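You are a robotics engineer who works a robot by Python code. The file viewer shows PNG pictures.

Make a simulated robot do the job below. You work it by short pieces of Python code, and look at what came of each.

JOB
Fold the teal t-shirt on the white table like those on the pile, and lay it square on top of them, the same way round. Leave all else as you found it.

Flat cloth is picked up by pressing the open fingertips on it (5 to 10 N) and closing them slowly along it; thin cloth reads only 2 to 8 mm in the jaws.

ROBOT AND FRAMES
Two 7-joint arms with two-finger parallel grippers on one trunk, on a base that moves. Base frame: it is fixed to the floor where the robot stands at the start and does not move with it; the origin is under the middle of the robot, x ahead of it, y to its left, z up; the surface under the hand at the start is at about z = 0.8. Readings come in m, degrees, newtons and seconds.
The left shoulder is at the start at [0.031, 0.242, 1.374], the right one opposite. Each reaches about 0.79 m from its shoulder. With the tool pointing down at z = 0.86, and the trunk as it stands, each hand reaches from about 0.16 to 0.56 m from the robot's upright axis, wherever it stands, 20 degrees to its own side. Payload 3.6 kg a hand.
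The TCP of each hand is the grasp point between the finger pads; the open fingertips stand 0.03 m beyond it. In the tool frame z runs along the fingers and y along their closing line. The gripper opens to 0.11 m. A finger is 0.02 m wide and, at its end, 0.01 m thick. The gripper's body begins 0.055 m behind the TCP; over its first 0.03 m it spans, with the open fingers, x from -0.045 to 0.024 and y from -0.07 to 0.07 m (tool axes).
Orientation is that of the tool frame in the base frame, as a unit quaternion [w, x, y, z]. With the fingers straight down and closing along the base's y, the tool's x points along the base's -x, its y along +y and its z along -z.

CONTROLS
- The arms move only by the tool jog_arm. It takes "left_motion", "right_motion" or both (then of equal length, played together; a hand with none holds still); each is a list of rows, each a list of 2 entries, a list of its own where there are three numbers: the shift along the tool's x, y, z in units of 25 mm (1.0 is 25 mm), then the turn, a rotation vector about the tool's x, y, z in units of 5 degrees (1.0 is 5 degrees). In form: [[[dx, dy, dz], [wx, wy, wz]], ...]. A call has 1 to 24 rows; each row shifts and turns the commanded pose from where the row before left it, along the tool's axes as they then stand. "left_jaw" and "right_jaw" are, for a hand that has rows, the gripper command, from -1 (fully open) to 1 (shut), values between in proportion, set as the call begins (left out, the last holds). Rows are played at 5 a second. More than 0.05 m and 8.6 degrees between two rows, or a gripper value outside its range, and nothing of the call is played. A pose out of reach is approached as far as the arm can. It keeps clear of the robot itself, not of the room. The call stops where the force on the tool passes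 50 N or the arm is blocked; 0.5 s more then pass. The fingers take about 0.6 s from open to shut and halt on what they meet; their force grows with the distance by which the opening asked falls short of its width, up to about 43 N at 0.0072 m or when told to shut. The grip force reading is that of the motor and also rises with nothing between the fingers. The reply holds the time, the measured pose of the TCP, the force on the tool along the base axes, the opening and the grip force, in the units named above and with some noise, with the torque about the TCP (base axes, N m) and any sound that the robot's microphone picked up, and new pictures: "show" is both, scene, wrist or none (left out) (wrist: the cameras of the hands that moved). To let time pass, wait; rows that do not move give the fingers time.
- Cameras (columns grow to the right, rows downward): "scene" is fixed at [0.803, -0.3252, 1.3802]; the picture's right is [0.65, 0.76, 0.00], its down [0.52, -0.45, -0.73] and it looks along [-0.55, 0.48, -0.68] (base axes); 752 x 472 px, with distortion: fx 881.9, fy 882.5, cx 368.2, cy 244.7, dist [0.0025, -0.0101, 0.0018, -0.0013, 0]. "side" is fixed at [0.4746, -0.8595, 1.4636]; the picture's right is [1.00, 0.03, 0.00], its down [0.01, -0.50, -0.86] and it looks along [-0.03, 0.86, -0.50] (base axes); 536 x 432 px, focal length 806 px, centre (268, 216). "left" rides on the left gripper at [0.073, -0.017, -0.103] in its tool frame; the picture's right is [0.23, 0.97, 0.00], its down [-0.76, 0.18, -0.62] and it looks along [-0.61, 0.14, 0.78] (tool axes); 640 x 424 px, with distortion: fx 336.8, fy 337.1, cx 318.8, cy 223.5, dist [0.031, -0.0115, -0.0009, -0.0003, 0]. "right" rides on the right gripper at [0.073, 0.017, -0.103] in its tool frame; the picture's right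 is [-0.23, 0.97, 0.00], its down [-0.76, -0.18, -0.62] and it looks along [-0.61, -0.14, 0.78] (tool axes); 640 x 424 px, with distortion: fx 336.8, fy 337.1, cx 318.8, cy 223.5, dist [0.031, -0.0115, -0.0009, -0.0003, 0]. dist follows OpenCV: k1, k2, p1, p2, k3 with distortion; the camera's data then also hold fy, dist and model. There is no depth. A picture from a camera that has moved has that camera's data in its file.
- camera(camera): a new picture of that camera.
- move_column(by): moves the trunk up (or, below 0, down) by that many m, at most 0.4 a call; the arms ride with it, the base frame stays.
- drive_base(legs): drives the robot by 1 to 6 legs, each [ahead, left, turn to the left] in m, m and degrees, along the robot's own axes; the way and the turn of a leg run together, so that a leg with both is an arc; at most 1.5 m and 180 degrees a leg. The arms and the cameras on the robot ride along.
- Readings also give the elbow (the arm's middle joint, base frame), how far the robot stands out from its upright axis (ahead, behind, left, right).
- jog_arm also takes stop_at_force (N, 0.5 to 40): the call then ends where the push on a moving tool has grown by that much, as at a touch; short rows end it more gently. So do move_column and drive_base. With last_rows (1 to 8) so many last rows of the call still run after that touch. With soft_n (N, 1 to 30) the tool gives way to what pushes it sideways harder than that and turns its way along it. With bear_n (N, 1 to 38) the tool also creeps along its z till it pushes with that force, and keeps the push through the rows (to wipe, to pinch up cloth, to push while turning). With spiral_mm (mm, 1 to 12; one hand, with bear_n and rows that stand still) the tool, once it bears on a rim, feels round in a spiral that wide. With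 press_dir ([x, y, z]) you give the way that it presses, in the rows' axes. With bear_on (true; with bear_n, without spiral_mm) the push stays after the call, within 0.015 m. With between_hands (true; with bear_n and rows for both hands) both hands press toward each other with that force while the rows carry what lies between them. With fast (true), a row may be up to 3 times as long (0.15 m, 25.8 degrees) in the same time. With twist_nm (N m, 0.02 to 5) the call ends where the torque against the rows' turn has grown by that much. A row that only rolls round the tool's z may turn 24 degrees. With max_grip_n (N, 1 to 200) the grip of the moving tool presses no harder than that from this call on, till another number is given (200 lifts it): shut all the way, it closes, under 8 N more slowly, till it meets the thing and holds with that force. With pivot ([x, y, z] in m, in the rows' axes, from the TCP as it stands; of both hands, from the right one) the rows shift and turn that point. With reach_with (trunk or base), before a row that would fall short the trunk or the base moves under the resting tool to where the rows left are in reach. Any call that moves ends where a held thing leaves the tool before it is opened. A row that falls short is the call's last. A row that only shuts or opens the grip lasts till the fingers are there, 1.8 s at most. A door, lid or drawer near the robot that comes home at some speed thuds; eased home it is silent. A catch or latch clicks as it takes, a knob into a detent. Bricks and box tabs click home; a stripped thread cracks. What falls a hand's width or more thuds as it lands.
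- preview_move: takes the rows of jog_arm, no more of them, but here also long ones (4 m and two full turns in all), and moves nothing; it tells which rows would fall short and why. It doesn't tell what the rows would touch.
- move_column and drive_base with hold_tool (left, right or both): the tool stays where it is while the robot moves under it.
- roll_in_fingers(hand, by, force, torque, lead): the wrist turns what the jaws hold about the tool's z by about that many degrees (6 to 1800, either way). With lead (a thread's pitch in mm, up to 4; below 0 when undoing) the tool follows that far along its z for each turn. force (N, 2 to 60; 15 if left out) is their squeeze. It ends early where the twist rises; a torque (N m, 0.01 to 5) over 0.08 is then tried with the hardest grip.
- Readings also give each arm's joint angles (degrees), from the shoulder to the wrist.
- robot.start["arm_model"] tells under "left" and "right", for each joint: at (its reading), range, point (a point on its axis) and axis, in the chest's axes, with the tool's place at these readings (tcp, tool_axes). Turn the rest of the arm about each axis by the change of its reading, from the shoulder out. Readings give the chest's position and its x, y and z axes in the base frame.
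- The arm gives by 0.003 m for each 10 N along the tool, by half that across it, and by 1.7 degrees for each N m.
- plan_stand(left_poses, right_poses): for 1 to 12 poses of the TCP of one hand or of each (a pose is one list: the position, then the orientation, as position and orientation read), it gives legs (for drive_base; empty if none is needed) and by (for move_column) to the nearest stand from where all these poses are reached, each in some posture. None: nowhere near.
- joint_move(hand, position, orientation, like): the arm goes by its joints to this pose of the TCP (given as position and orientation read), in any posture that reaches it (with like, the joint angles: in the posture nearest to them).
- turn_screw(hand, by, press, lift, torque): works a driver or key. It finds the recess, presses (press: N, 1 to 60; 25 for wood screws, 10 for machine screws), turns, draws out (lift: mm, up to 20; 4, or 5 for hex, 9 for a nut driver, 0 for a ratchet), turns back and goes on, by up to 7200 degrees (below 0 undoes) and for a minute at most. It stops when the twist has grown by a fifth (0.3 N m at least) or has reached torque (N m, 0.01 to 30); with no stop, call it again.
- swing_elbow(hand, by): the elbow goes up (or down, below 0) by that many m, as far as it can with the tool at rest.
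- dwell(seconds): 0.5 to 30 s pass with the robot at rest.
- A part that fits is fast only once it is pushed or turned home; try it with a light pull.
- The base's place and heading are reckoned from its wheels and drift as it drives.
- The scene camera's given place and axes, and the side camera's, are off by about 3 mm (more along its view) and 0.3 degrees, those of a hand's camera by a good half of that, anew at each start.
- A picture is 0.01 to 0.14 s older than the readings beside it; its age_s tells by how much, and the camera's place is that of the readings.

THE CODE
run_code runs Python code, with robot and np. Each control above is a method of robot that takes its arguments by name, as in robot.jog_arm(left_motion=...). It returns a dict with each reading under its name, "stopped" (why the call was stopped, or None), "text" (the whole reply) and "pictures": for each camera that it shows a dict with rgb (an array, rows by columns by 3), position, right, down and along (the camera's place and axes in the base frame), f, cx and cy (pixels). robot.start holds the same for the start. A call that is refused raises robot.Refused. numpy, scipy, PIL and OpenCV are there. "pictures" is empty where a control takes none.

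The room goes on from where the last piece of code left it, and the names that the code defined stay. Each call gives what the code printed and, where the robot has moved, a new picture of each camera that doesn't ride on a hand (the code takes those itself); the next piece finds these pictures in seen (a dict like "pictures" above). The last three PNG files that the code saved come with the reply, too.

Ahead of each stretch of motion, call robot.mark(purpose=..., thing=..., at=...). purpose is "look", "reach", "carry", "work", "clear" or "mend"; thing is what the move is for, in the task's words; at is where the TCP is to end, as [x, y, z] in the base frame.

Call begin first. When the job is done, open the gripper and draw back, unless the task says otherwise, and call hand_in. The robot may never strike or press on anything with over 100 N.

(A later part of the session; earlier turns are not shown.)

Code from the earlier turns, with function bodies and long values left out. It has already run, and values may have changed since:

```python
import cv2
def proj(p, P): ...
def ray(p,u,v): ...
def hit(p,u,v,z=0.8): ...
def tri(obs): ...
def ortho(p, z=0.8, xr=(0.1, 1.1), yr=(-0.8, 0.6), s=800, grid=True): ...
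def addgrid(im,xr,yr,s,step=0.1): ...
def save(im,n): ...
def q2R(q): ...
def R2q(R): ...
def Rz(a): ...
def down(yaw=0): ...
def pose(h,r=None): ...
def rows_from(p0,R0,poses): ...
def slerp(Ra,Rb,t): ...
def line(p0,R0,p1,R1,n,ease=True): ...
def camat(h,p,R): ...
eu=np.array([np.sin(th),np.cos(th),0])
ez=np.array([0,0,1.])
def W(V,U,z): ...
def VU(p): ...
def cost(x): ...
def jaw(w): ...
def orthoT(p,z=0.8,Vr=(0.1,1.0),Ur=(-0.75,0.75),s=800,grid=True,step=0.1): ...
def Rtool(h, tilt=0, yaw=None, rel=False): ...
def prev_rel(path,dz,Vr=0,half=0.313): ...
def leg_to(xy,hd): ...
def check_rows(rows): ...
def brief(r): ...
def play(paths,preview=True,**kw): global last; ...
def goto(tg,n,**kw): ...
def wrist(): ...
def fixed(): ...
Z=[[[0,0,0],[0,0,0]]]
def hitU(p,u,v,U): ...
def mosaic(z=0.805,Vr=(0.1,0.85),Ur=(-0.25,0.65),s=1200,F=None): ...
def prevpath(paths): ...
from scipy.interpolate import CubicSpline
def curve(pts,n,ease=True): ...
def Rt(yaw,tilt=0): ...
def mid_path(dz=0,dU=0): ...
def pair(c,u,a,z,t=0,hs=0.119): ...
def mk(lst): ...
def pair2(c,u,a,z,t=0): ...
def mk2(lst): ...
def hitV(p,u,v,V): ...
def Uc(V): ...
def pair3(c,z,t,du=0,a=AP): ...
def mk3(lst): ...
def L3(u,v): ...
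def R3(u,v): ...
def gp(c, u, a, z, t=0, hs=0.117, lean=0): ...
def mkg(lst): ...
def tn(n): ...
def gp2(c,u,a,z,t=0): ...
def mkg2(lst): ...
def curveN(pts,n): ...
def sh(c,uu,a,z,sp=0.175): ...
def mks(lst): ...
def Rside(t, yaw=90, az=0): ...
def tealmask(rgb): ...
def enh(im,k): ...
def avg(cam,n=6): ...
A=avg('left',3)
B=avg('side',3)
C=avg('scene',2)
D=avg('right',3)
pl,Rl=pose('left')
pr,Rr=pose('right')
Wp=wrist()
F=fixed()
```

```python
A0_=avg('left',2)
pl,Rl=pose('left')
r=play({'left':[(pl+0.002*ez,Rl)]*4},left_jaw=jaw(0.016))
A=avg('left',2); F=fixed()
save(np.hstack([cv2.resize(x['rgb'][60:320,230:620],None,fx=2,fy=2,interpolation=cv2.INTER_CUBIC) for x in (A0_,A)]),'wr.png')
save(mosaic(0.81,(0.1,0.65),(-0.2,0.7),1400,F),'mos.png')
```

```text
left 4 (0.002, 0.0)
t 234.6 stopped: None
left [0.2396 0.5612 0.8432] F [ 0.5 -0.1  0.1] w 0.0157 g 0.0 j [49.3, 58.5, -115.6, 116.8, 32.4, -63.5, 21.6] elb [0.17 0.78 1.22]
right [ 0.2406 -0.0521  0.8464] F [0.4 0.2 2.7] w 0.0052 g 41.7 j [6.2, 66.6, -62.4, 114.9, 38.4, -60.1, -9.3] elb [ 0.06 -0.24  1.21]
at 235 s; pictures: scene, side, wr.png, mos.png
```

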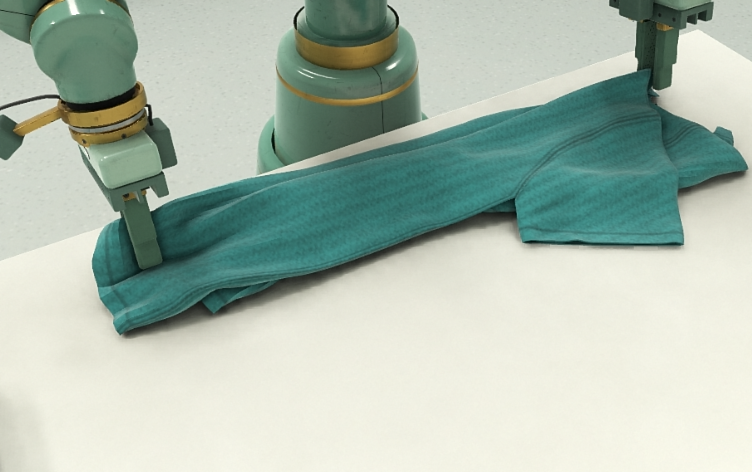

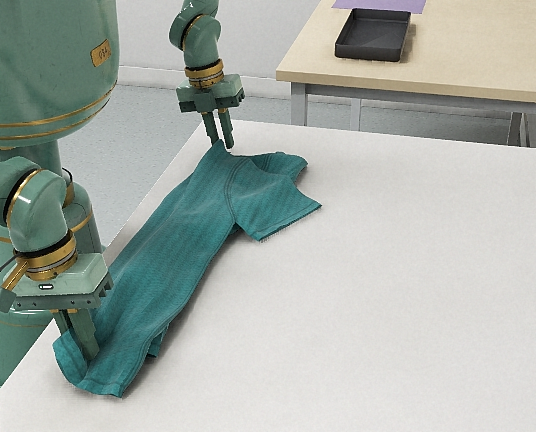

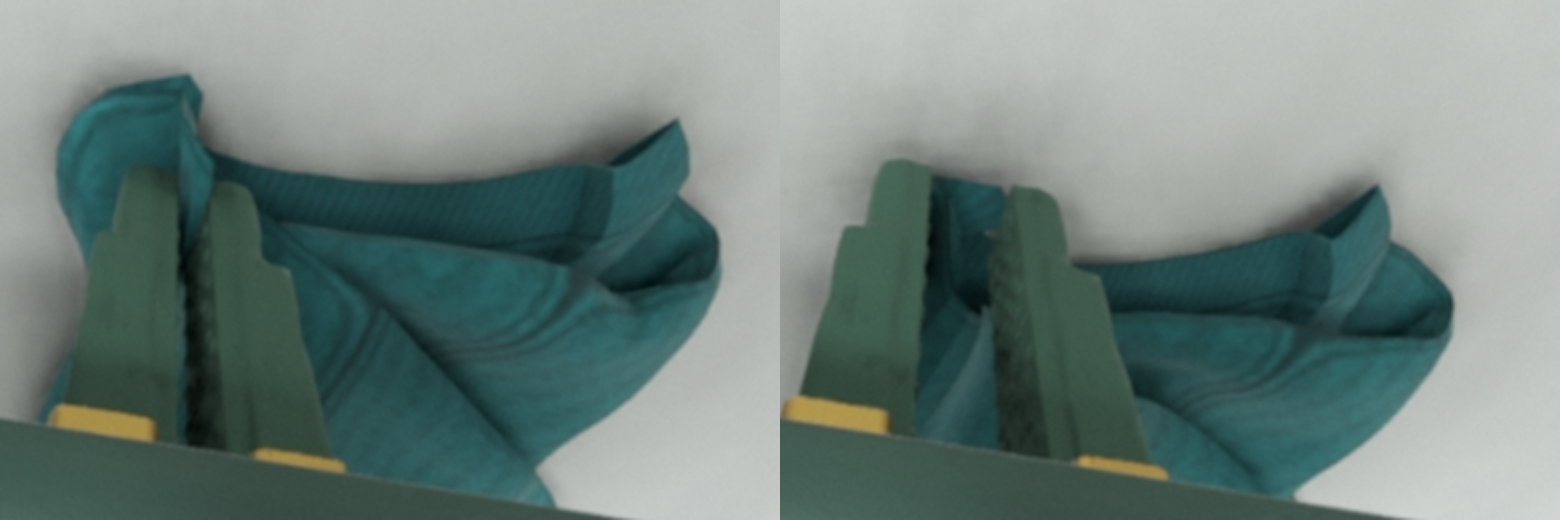

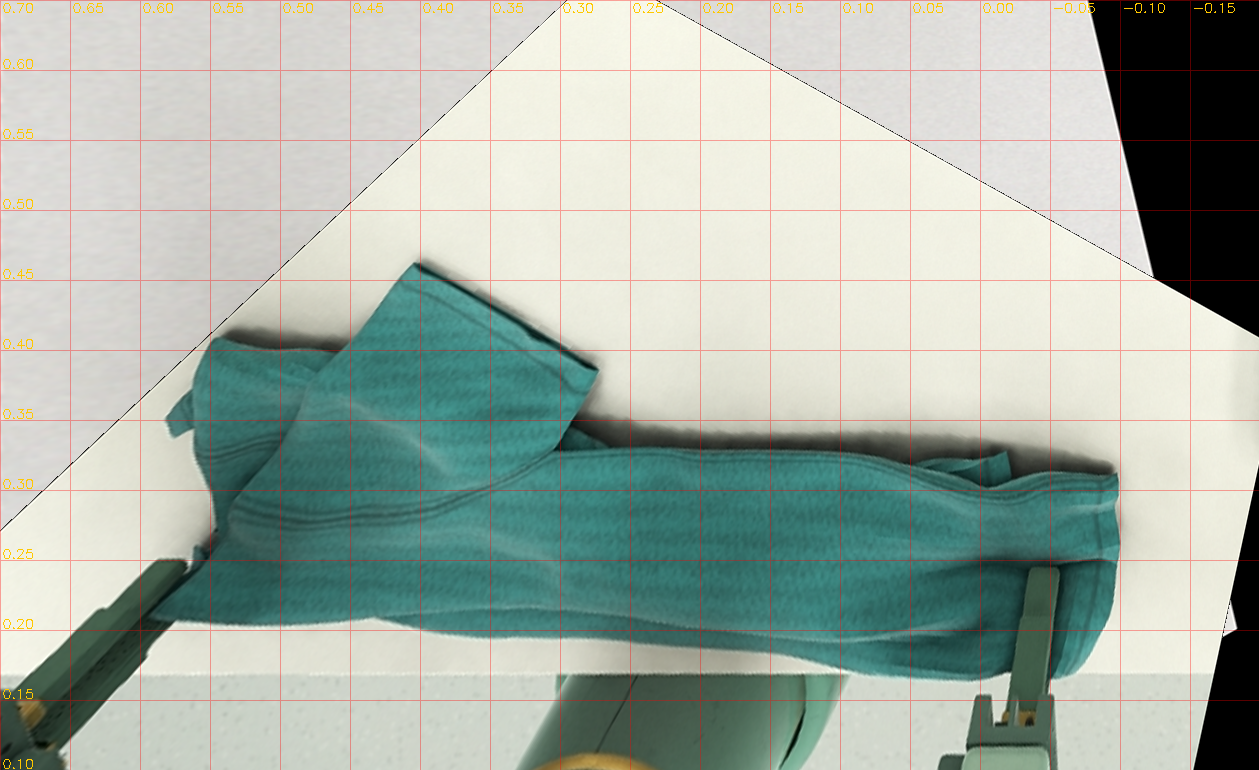

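```python
A=avg('left',4); B=avg('side',3); C=avg('scene',3)
def enh(im,k,lo=30,hi=170):
    im=cv2.resize(im,None,fx=k,fy=k,interpolation=cv2.INTER_CUBIC).astype(float)
    g=im[...,1]
    return np.clip((g-lo)/(hi-lo)*255,0,255).astype(np.uint8)
save(enh(A['rgb'][130:300,260:420],6,20,120),'a.png')
save(cv2.resize(B['rgb'][110:200,180:290],None,fx=9,fy=9,interpolation=cv2.INTER_CUBIC),'b.png')
save(cv2.resize(C['rgb'][40:150,590:720],None,fx=8,fy=8,interpolation=cv2.INTER_CUBIC),'c.png')
X,e=tri([(B,220,139.5),(C,650,70)]); print(VU(X),e,proj(A,X))
```

```text
[0.23628438 0.56381925 0.83038093] [array([ 0. , -0.1]), array([-0. ,  0.1])] [304.53083192 182.97727145]
at 235 s; pictures: a.png, b.png, c.png
```

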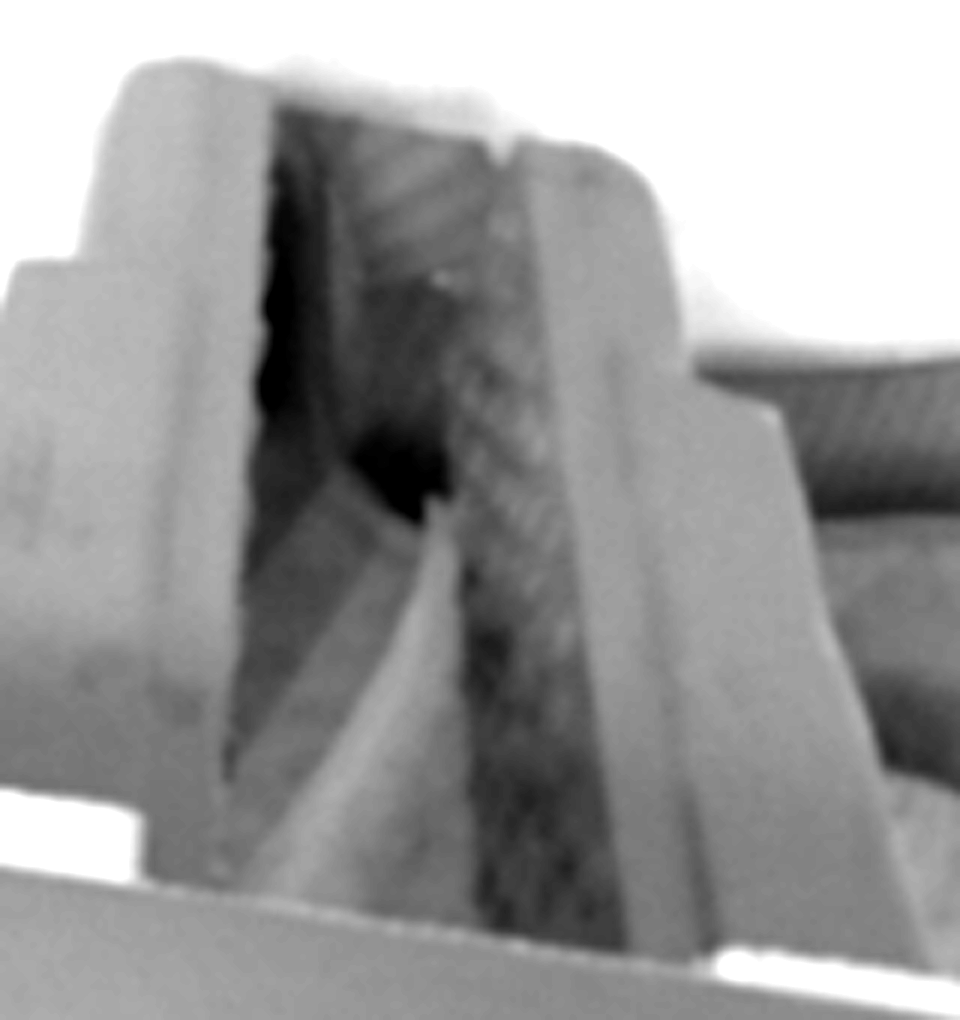

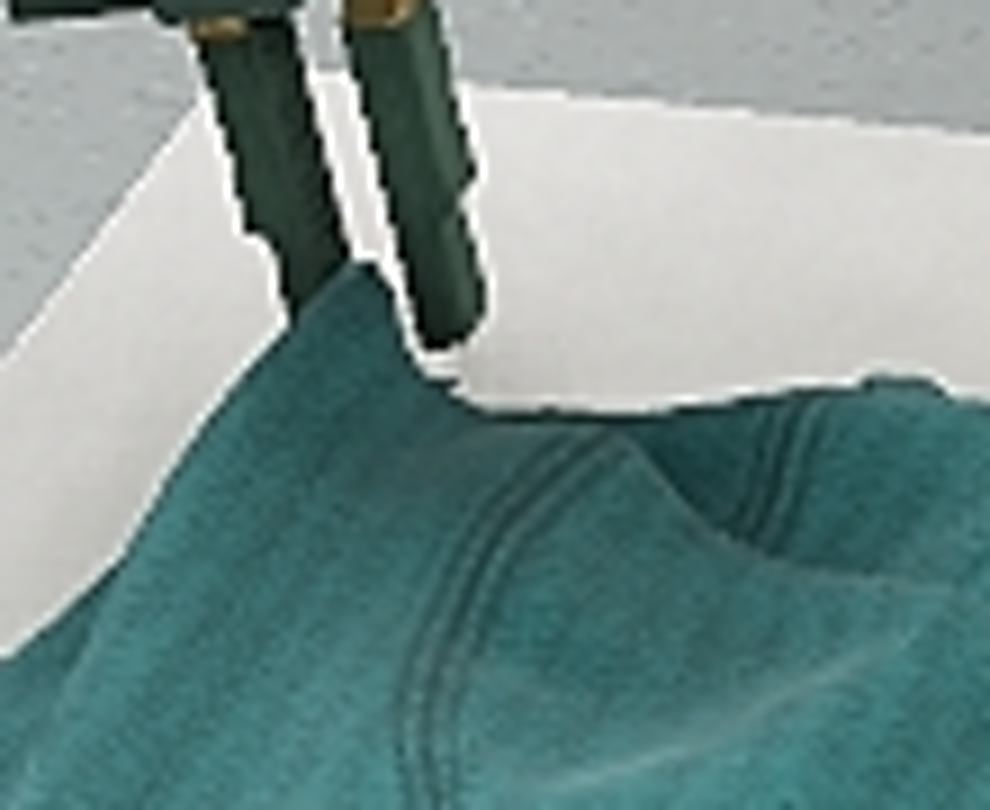

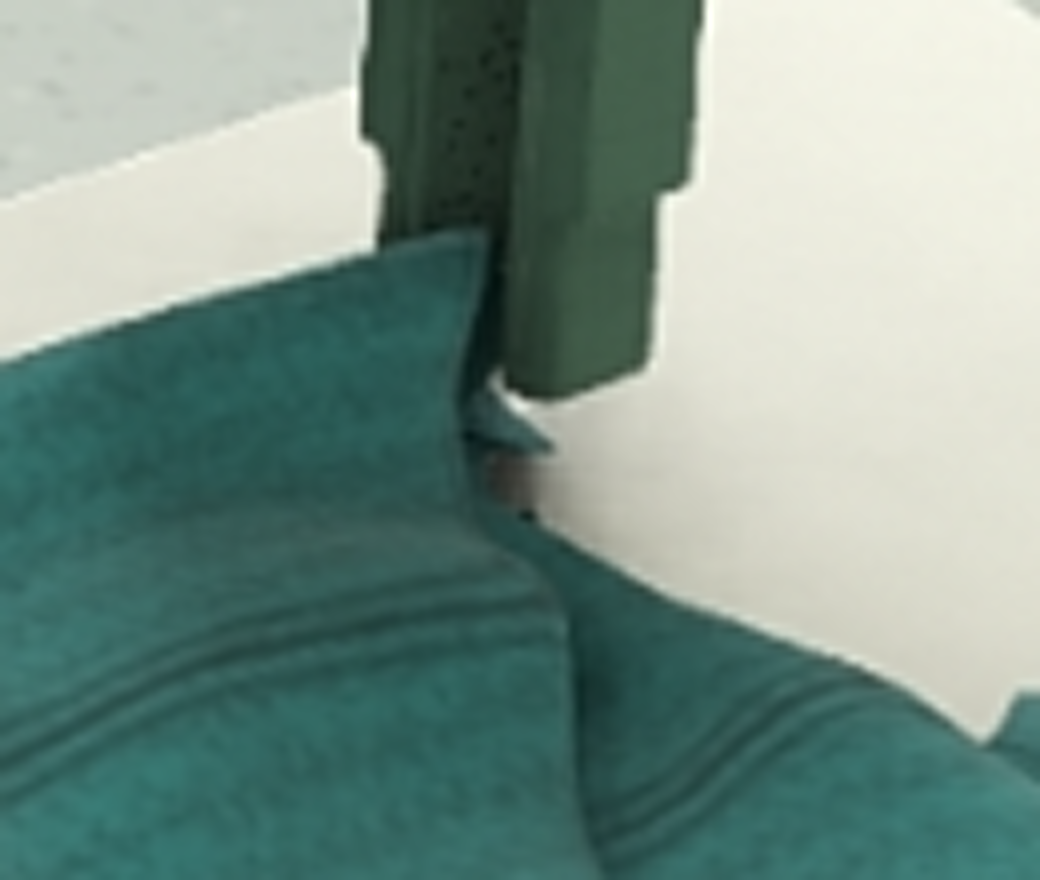

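```python
for obs in ([(A,332.5,213),(C,590+485/8,40+230/8)],[(A,332.5,213),(B,180+372/9,110+262/9)],[(A,260+505/6,130+140/6),(C,590+553/8,40+450/8)]):
    X,e=tri(obs); print(np.round(VU(X),4),e)
pl,Rl=pose('left')
# finger corners seen by fixed cameras for bias
for sy in (1,):
    for sx in (-1,1):
        P=pl+Rl.apply([sx*0.01,sy*(0.008+0.005),0.03]); print(sx,np.round(VU(P),3),(proj(C,P)-[590,40])*8,(proj(B,P)-[180,110])*9,(proj(A,P)-[260,130])*6)
```

```text
[0.2463 0.5554 0.8396] [array([-4.1,  2.3]), array([1.6, 0.5])]
[0.2455 0.554  0.8371] [array([-8.3,  1.1]), array([ 1.8, -0.4])]
[0.2585 0.5659 0.8064] [array([-2. ,  1.1]), array([0.9, 0.2])]
-1 [0.259 0.551 0.817] [501.45341848 419.18329394] [449.81382778 361.21945862] [479.28710009 376.28258019]
1 [0.259 0.571 0.817] [605.40294785 381.51484939] [475.5096031  320.32238065] [552.57957746 149.3451404 ]
at 235 s; pictures: none, as the robot has not moved
```

```python
r=play({'left':line(pl,Rl,W(0.237,0.544,0.848),Rl,4)},left_jaw=jaw(0.028))
A1=avg('left',2)
last=robot.jog_arm(left_motion=Z*6,left_jaw=1,max_grip_n=35); brief(last)
A=avg('left',2); C=avg('scene',2)
save(np.hstack([cv2.resize(x['rgb'][100:300,240:420],None,fx=4,fy=4,interpolation=cv2.INTER_CUBIC) for x in (A1,A)]),'wr.png')
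save(cv2.resize(C['rgb'][40:150,590:720],None,fx=8,fy=8,interpolation=cv2.INTER_CUBIC),'c.png')
```

```text
left 4 (0.005, 0.0)
t 235.9 stopped: None
left [0.2376 0.5439 0.8481] F [ 0.4 -0.1 -0.1] w 0.0278 g 0.1 j [48.8, 56.5, -114.7, 118.4, 34.0, -67.6, 23.9] elb [0.17 0.77 1.21]
right [ 0.2406 -0.0522  0.8464] F [0.3 0.2 2.7] w 0.0052 g 40.8 j [6.2, 66.6, -62.4, 114.9, 38.4, -60.1, -9.3] elb [ 0.06 -0.24  1.21]
t 238.1 stopped: None
left [0.2374 0.5437 0.8477] F [0.5 0.1 0.2] w 0.0038 g 39.6 j [48.7, 56.5, -114.7, 118.4, 34.0, -67.5, 23.8] elb [0.17 0.77 1.21]
right [ 0.2406 -0.0521  0.8464] F [0.3 0.1 2.7] w 0.0052 g 41.3 j [6.2, 66.6, -62.4, 114.9, 38.4, -60.1, -9.2] elb [ 0.06 -0.24  1.21]
at 238 s; pictures: scene, side, wr.png, c.png
```

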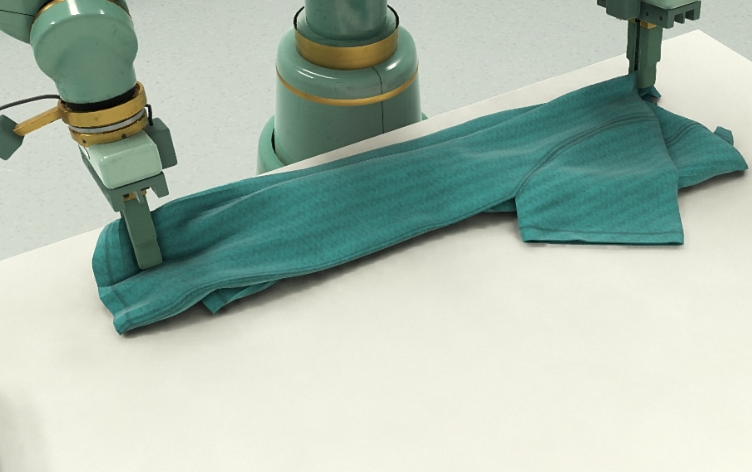

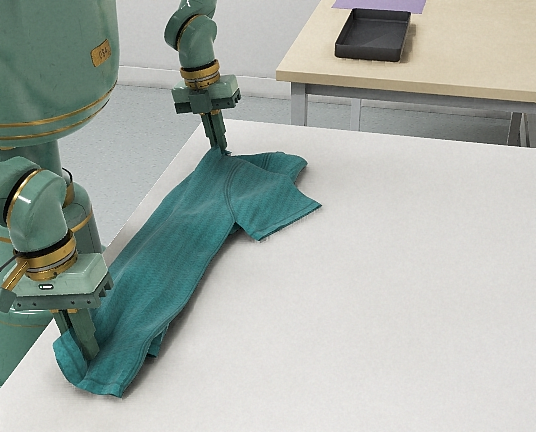

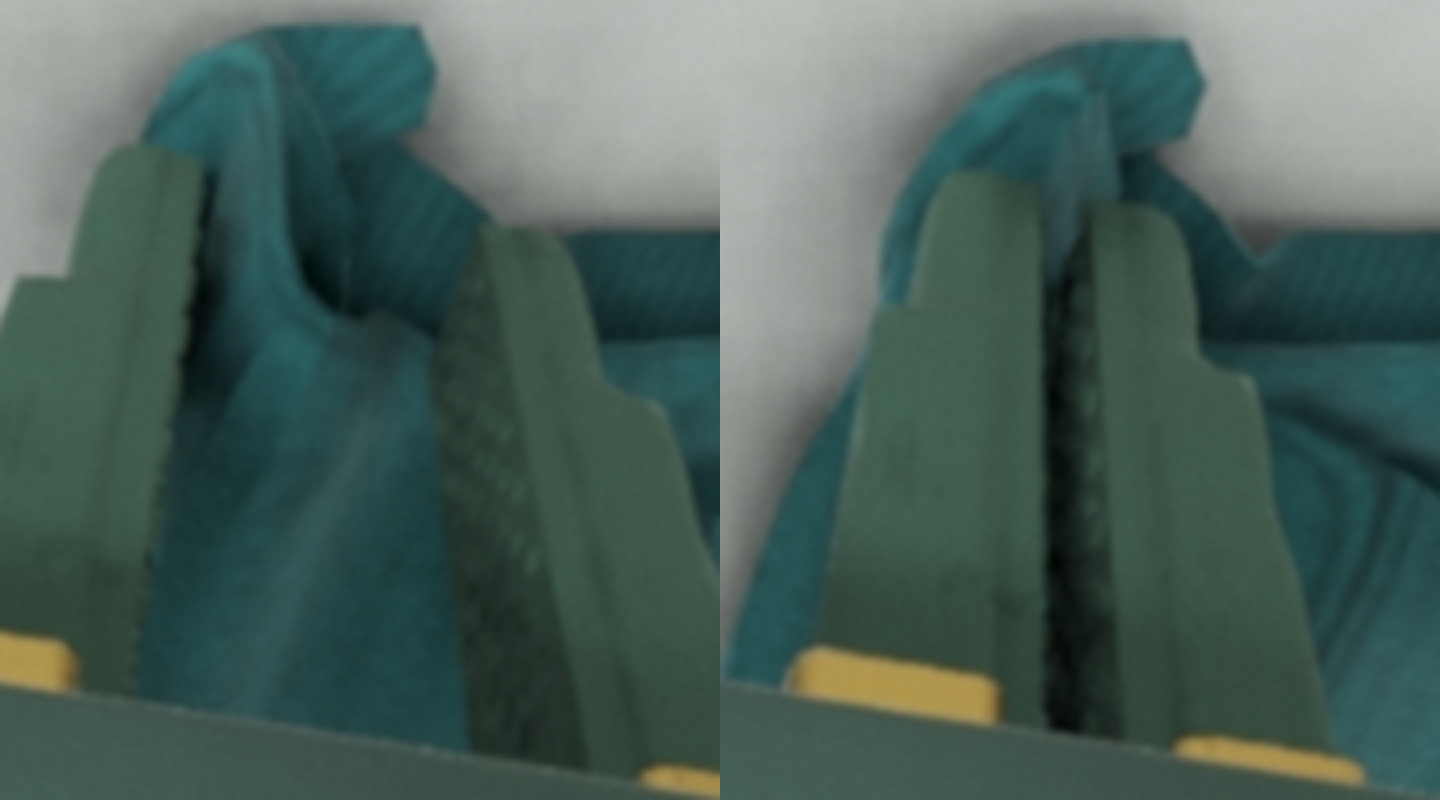

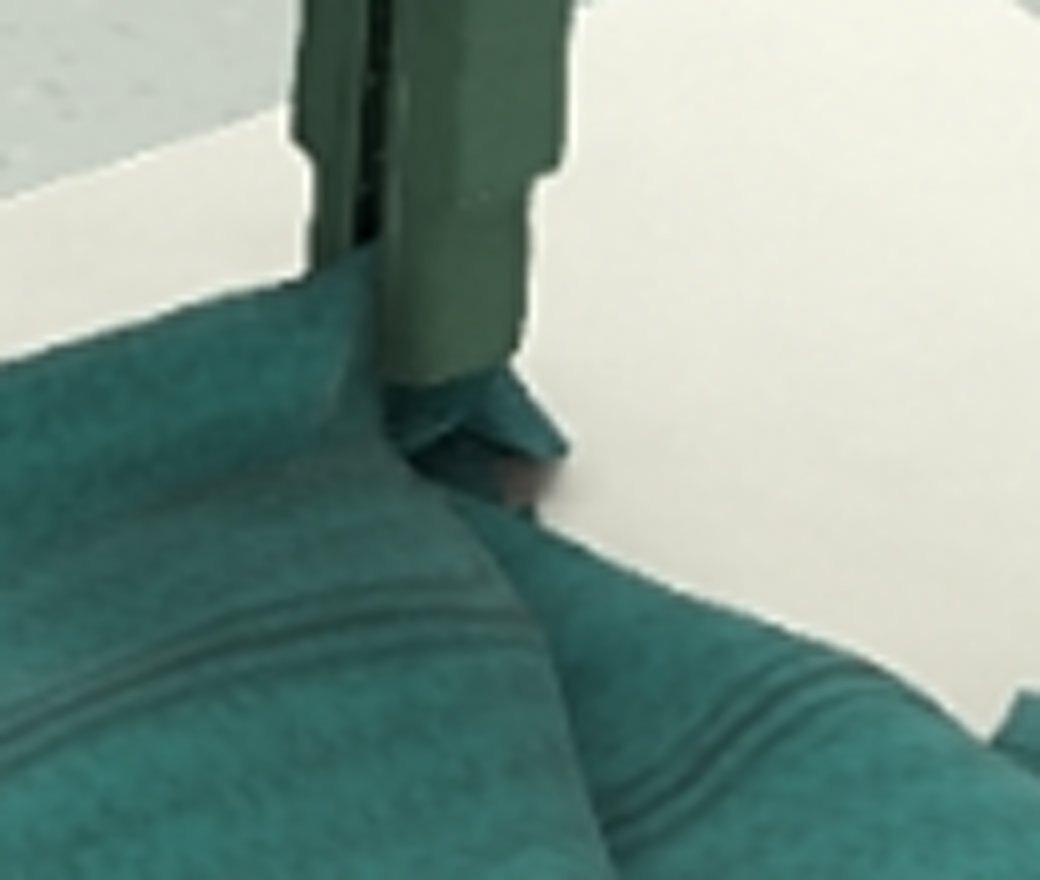

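```python
D=avg('right',2); B=avg('side',2)
X,e=tri([(D,386,153),(B,54,341)]); print(np.round(VU(X),4),e,proj(C,X))
pr,Rr=pose('right')
r=play({'right':[(pr,Rr)]*2+line(pr,Rr,W(0.233,-0.071,0.853),Rr,4)},right_jaw=jaw(0.034))
D1=avg('right',2); B=avg('side',2); C=avg('scene',2)
save(np.hstack([cv2.resize(x['rgb'][20:300,130:430],None,fx=2.5,fy=2.5,interpolation=cv2.INTER_CUBIC) for x in (D,D1)]),'wr.png')
save(np.hstack([cv2.resize(C['rgb'][190:350,60:240],None,fx=4.5,fy=4.5,interpolation=cv2.INTER_CUBIC),cv2.resize(B['rgb'][300:420,30:150],None,fx=6,fy=6,interpolation=cv2.INTER_CUBIC)]),'c.png')
```

```text
[ 0.2148 -0.0703  0.8484] [array([-2.8,  5.7]), array([-1.2,  1.2])] [107.61335899 224.2698372 ]
right 6 (0.006, 0.0)
t 239.9 stopped: None
left [0.2374 0.5436 0.8477] F [0.4 0.3 0.1] w 0.0038 g 40.3 j [48.7, 56.5, -114.7, 118.4, 34.0, -67.5, 23.8] elb [0.17 0.77 1.21]
right [ 0.2329 -0.0718  0.8512] F [ 0.2 -0.2  0. ] w 0.0342 g 0.0 j [4.9, 70.3, -62.3, 115.5, 37.6, -56.2, -10.0] elb [ 0.06 -0.24  1.23]
at 240 s; pictures: scene, side, wr.png, c.png
```

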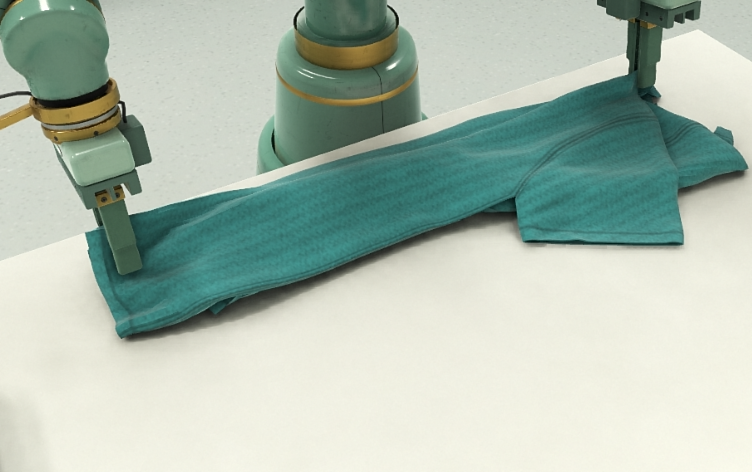

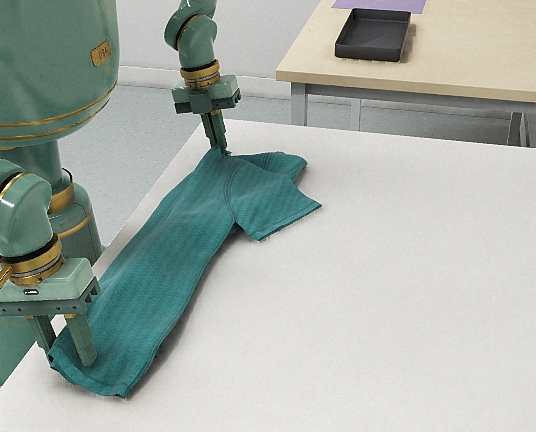

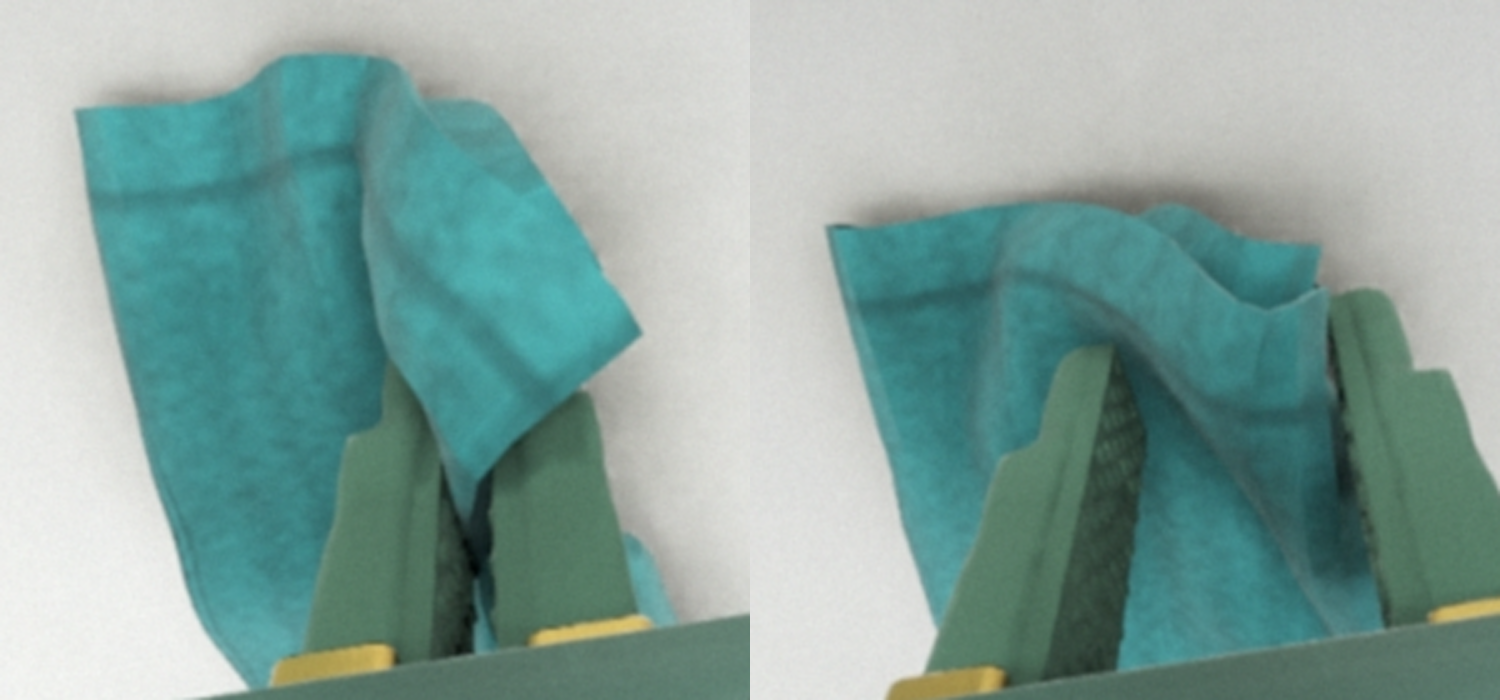

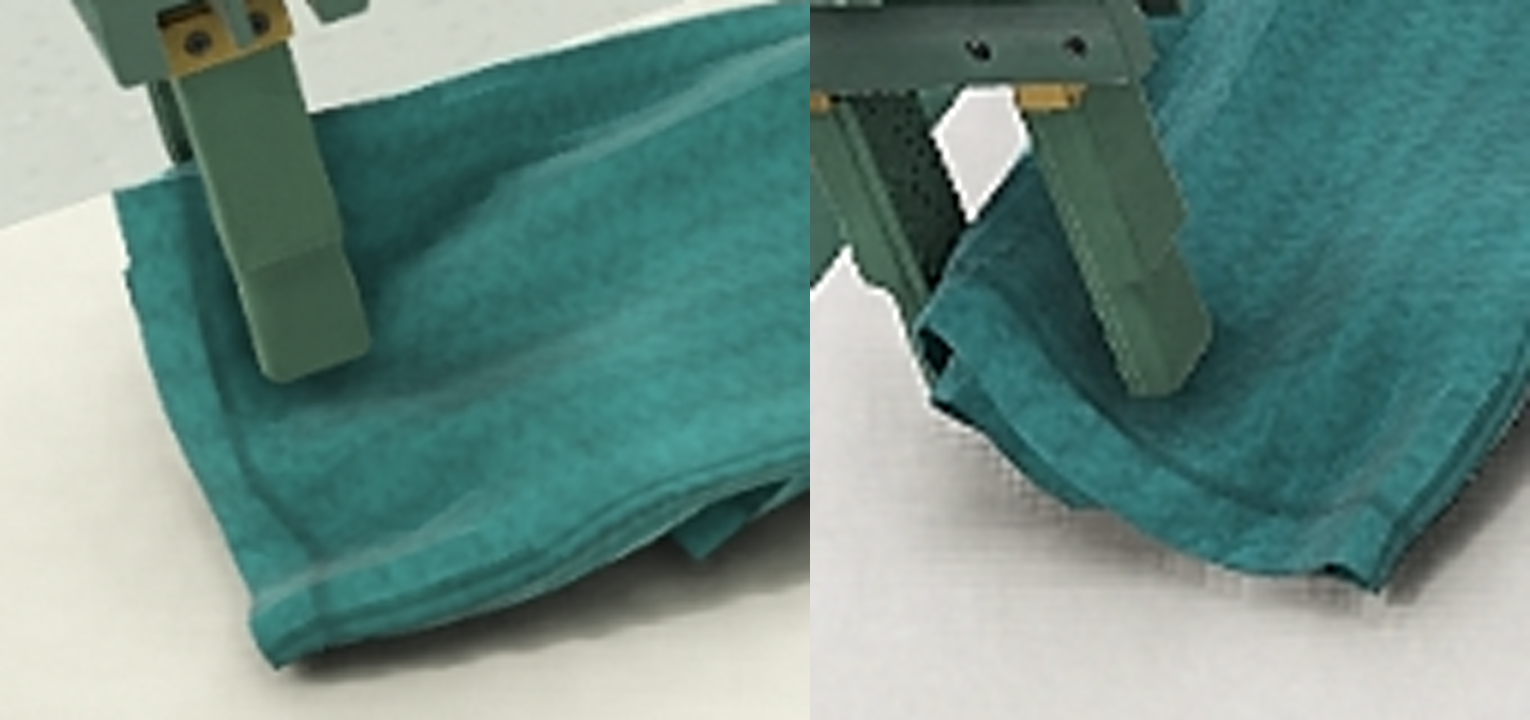

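```python
pr,Rr=pose('right')
r=play({'right':line(pr,Rr,W(0.231,-0.076,0.8385),Rtool('right',-8),4)},stop_at_force=6)
D1=avg('right',2)
last=robot.jog_arm(right_motion=Z*6,right_jaw=1,max_grip_n=35); brief(last)
D=avg('right',2); B=avg('side',2); C=avg('scene',2)
save(np.hstack([cv2.resize(x['rgb'][20:300,130:430],None,fx=2.5,fy=2.5,interpolation=cv2.INTER_CUBIC) for x in (D1,D)]),'wr.png')
save(np.hstack([cv2.resize(C['rgb'][190:350,60:240],None,fx=4.5,fy=4.5,interpolation=cv2.INTER_CUBIC),cv2.resize(B['rgb'][300:420,30:150],None,fx=6,fy=6,interpolation=cv2.INTER_CUBIC)]),'c.png')
```

```text
right 4 (0.004, 1.2)
t 241.1 stopped: None
left [0.2374 0.5436 0.8477] F [0.2 0.1 0.2] w 0.0038 g 40.0 j [48.7, 56.5, -114.7, 118.4, 34.0, -67.5, 23.8] elb [0.17 0.77 1.21]
right [ 0.2308 -0.0754  0.839 ] F [ 0.1 -0.1  0.3] w 0.0342 g 0.2 j [7.0, 68.7, -63.5, 112.0, 43.8, -56.8, -14.8] elb [ 0.06 -0.24  1.22]
t 243.4 stopped: None
left [0.2373 0.5436 0.8477] F [0.5 0.1 0. ] w 0.0038 g 39.9 j [48.7, 56.5, -114.7, 118.4, 34.0, -67.5, 23.8] elb [0.17 0.77 1.21]
right [ 0.2312 -0.0753  0.8385] F [-0.1 -0.1  1. ] w 0.0041 g 42.2 j [7.1, 68.6, -63.5, 111.9, 43.9, -56.7, -14.9] elb [ 0.06 -0.24  1.22]
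at 243 s; pictures: scene, side, wr.png, c.png
```

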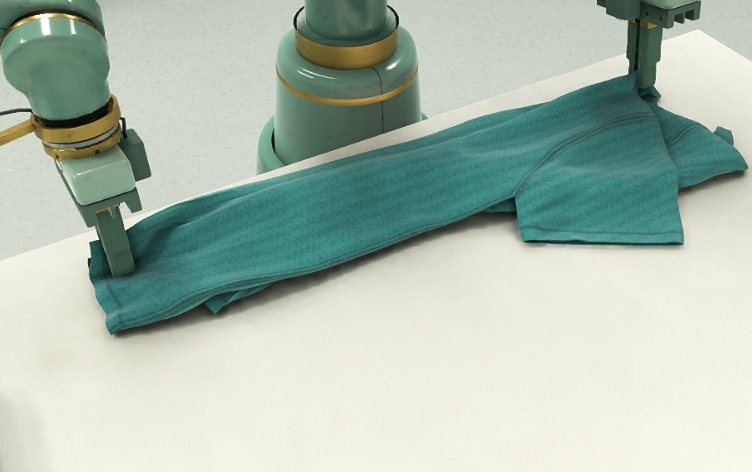

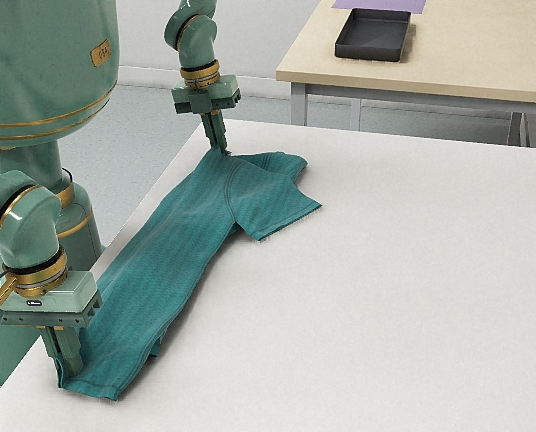

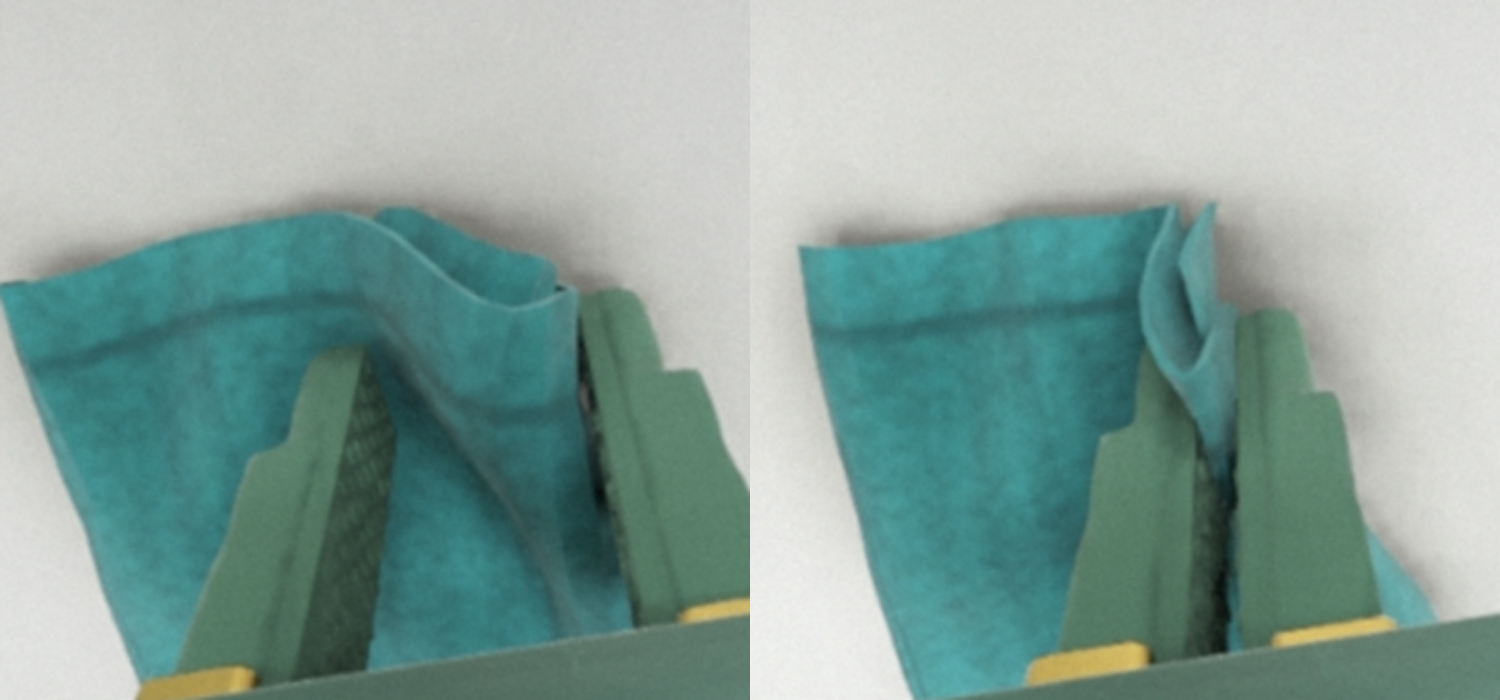

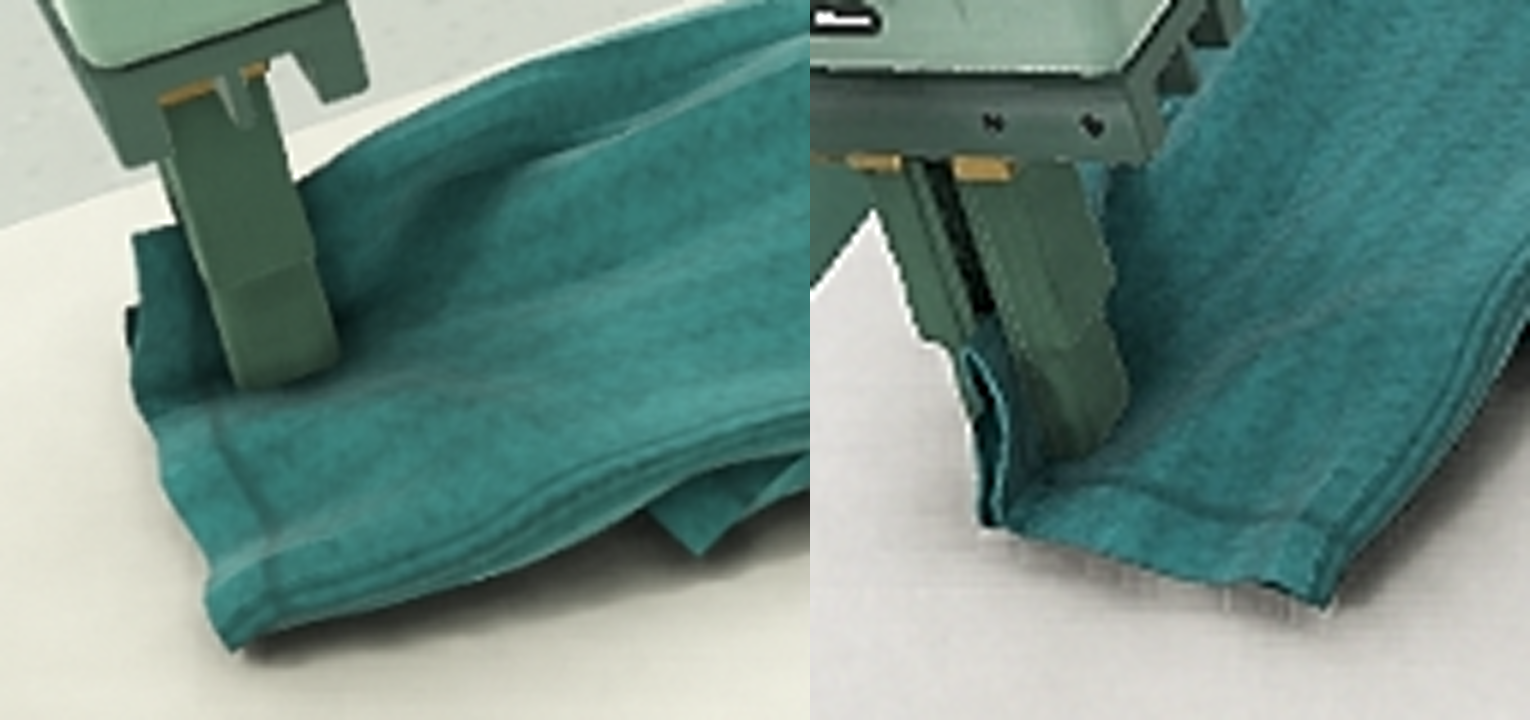

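```python
robot.mark(purpose="mend",thing="teal t-shirt (hang it by the far fold line)",at=W(0.38,0.555,1.30).tolist())
pl,Rl=pose('left'); pr,Rr=pose('right')
def pathLR(pts,n):
    # pts: V,z,tilt,UL,UR
    pts=np.array(pts,float); d=np.r_[0,np.cumsum(np.linalg.norm(np.diff(pts[:,:2],axis=0),axis=1))]; d/=d[-1]
    c=CubicSpline(d,pts,bc_type='natural')(tn(n))
    return {'left':[(W(x[0],x[3],x[1]),Rtool('left',x[2])) for x in c],'right':[(W(x[0],x[4],x[1]),Rtool('right',x[2])) for x in c]}
P=pathLR([(0.234,0.845,-10,0.544,-0.075),(0.29,0.93,-5,0.548,-0.075),(0.355,1.08,0,0.553,-0.076),(0.38,1.30,0,0.555,-0.076)],18)
r=play(P)
if r:
    Wp=wrist(); F=fixed()
    save(np.hstack([Wp['left']['rgb'],Wp['right']['rgb']]),'wr.png')
```

```text
left 18 (0.035, 3.0)
right 18 (0.035, 1.3)
t 247.5 stopped: None
left [0.3813 0.5543 1.3002] F [-0.  -0.9 -0.8] w 0.0035 g 39.5 j [124.4, 58.8, -102.9, 115.6, 151.7, -119.1, 6.2] elb [0.2  0.78 1.45]
right [ 0.3816 -0.0746  1.2995] F [ 0.1  0.4 -0.9] w 0.0041 g 41.8 j [99.9, 69.2, -73.3, 111.3, 160.0, -145.2, 12.6] elb [ 0.17 -0.24  1.38]
at 248 s; pictures: scene, side, wr.png
```

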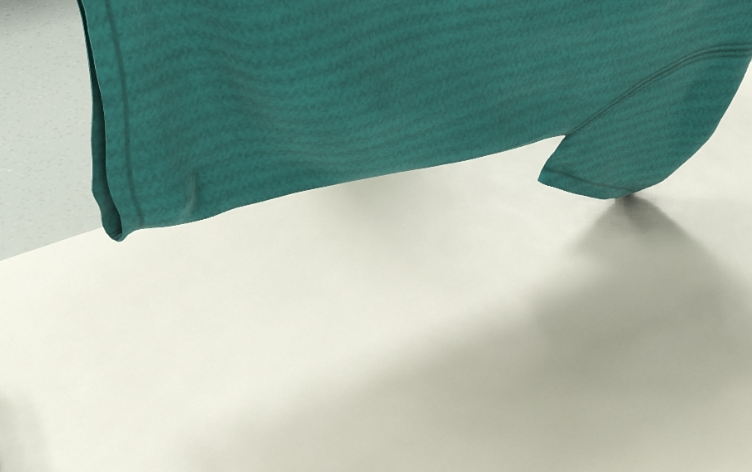

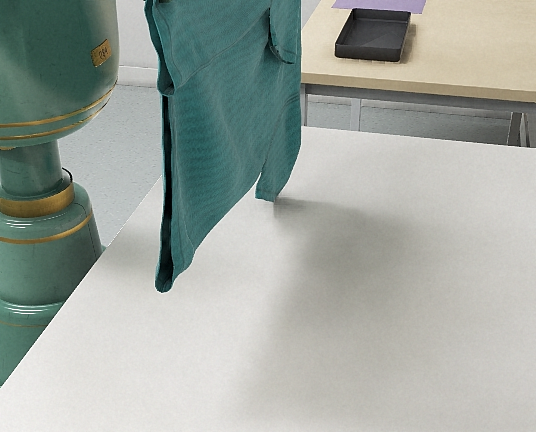

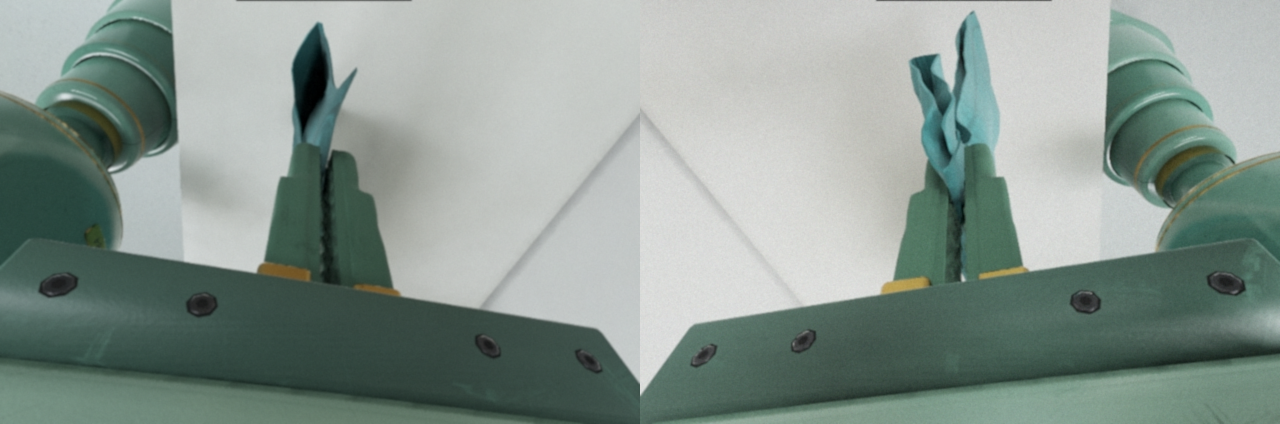

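```python
B=avg('side',3); C=avg('scene',2)
save(cv2.resize(B['rgb'][0:310,120:330],None,fx=3.5,fy=3.5,interpolation=cv2.INTER_CUBIC),'b.png')
for nm,obs in {'near hem corner':[(B,163,292),(C,118,240)],'near armpit':[(B,263,168),(C,565,135)],'near sleeve low':[(B,256,196),(C,539,181)],'sleeve tip':[(B,275,202),(C,625,197)]}.items():
    X,e=tri(obs); print(nm,np.round(VU(X),3),e)
print('far corner',hitU(B,168,95,-0.09)); print('far sleeve',hitU(B,295,65,0.42),hitU(B,275,52,0.30))
print(last['chest position'],last['robot x, y, heading'])
```

```text
near hem corner [ 0.367 -0.087  0.959] [array([-0. , -0.1]), array([0. , 0.2])]
near armpit [0.38  0.308 0.916] [array([-0.6, -1.3]), array([-0.1,  2.5])]
near sleeve low [0.375 0.29  0.873] [array([0.6, 1.2]), array([ 0. , -2.2])]
sleeve tip [0.376 0.412 0.8  ] [array([-0.4, -0.9]), array([-0. ,  1.6])]
far corner [ 0.38898502 -0.09        1.18618936]
far sleeve [0.40496879 0.42       1.03886875] [0.40068206 0.3        1.09893982]
[0.0762, 0.2725, 1.3553] [0.0644, 0.2731, -11.8]
at 248 s; pictures: b.png
```

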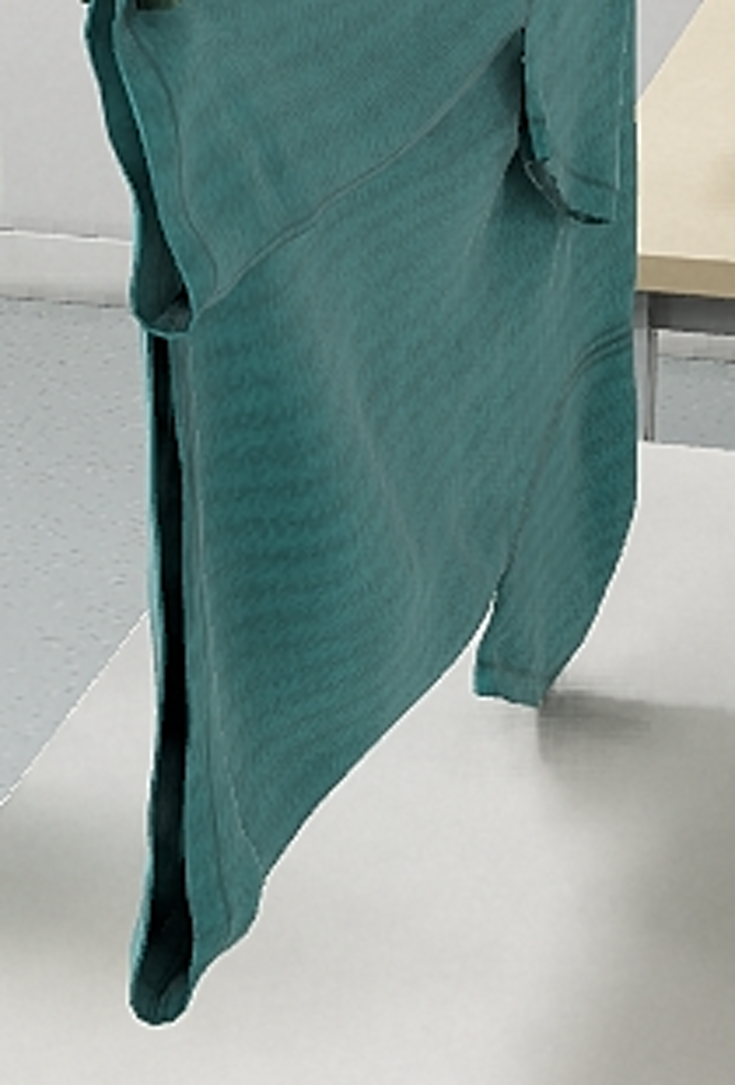

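```python
pl,Rl=pose('left'); pr,Rr=pose('right')
for V_ in (0.34,0.36):
    P=pathLR([(0.381,1.30,0,0.555,-0.076),(V_+0.01,1.18,0,0.555,-0.076),(V_,1.07,0,0.555,-0.076)],10)
    print(V_,prevpath(P)[:200])
P=pathLR([(0.381,1.30,0,0.555,-0.076),(0.36,1.07,0,0.555,-0.076),(0.44,1.02,8,0.555,-0.076),(0.535,0.935,18,0.555,-0.076)],20)
print(prevpath(P)[:300])
print(VU([*last['robot x, y, heading'][:2],0]))
```

```text
0.34 every row is in reach
0.36 every row is in reach
right hand would fall short: row 20 (row 20: the arm is stretched; short by 0.011 m and 1.0 degrees; the last pose is in reach with the trunk moved by -0.15 m; with reach_with the robot looks for a place from which the rows are in reach)
[0.00768074 0.28048525 0.        ]
at 248 s; pictures: scene, side
```

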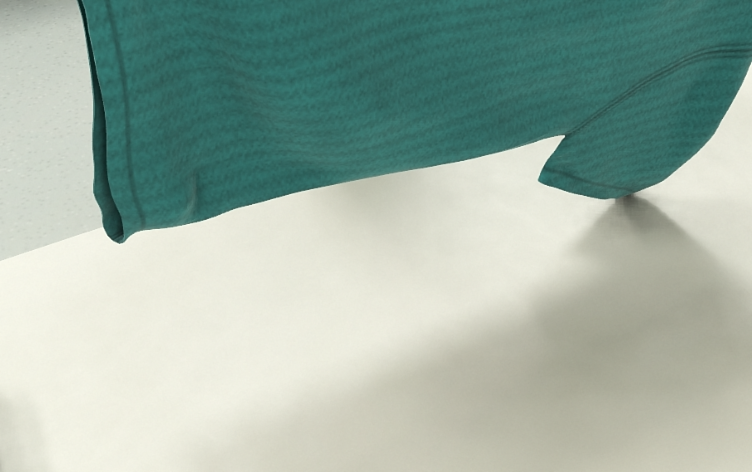

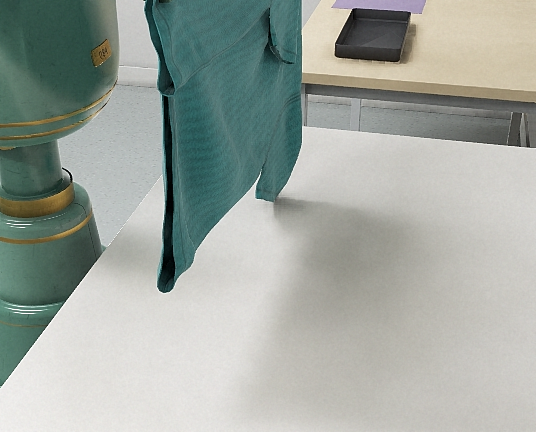

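```python
robot.mark(purpose="work",thing="teal t-shirt (lay it flat over the table's edge, far side folded under)",at=W(0.53,0.555,0.845).tolist())
last=robot.drive_base(legs=[leg_to(W(-0.245,0.24,0),-11.7)]); brief(last)
print(VU([*last['robot x, y, heading'][:2],0]),last['robot x, y, heading'])
F=fixed()
```

```text
t 250.9 stopped: None
left [0.1314 0.5149 1.2995] F [ 0.1 -0.6 -0.6] w 0.0035 g 39.4 j [124.3, 58.8, -102.9, 115.7, 151.6, -119.0, 6.2] elb [-0.05  0.74  1.45]
right [ 0.1336 -0.1146  1.2992] F [-0.   0.6 -0.7] w 0.0041 g 41.4 j [99.5, 69.3, -72.9, 111.4, 159.6, -145.0, 12.3] elb [-0.08 -0.28  1.38]
[-0.24635214  0.23982582  0.        ] [-0.1926, 0.2848, -11.7]
at 251 s; pictures: scene, side
```

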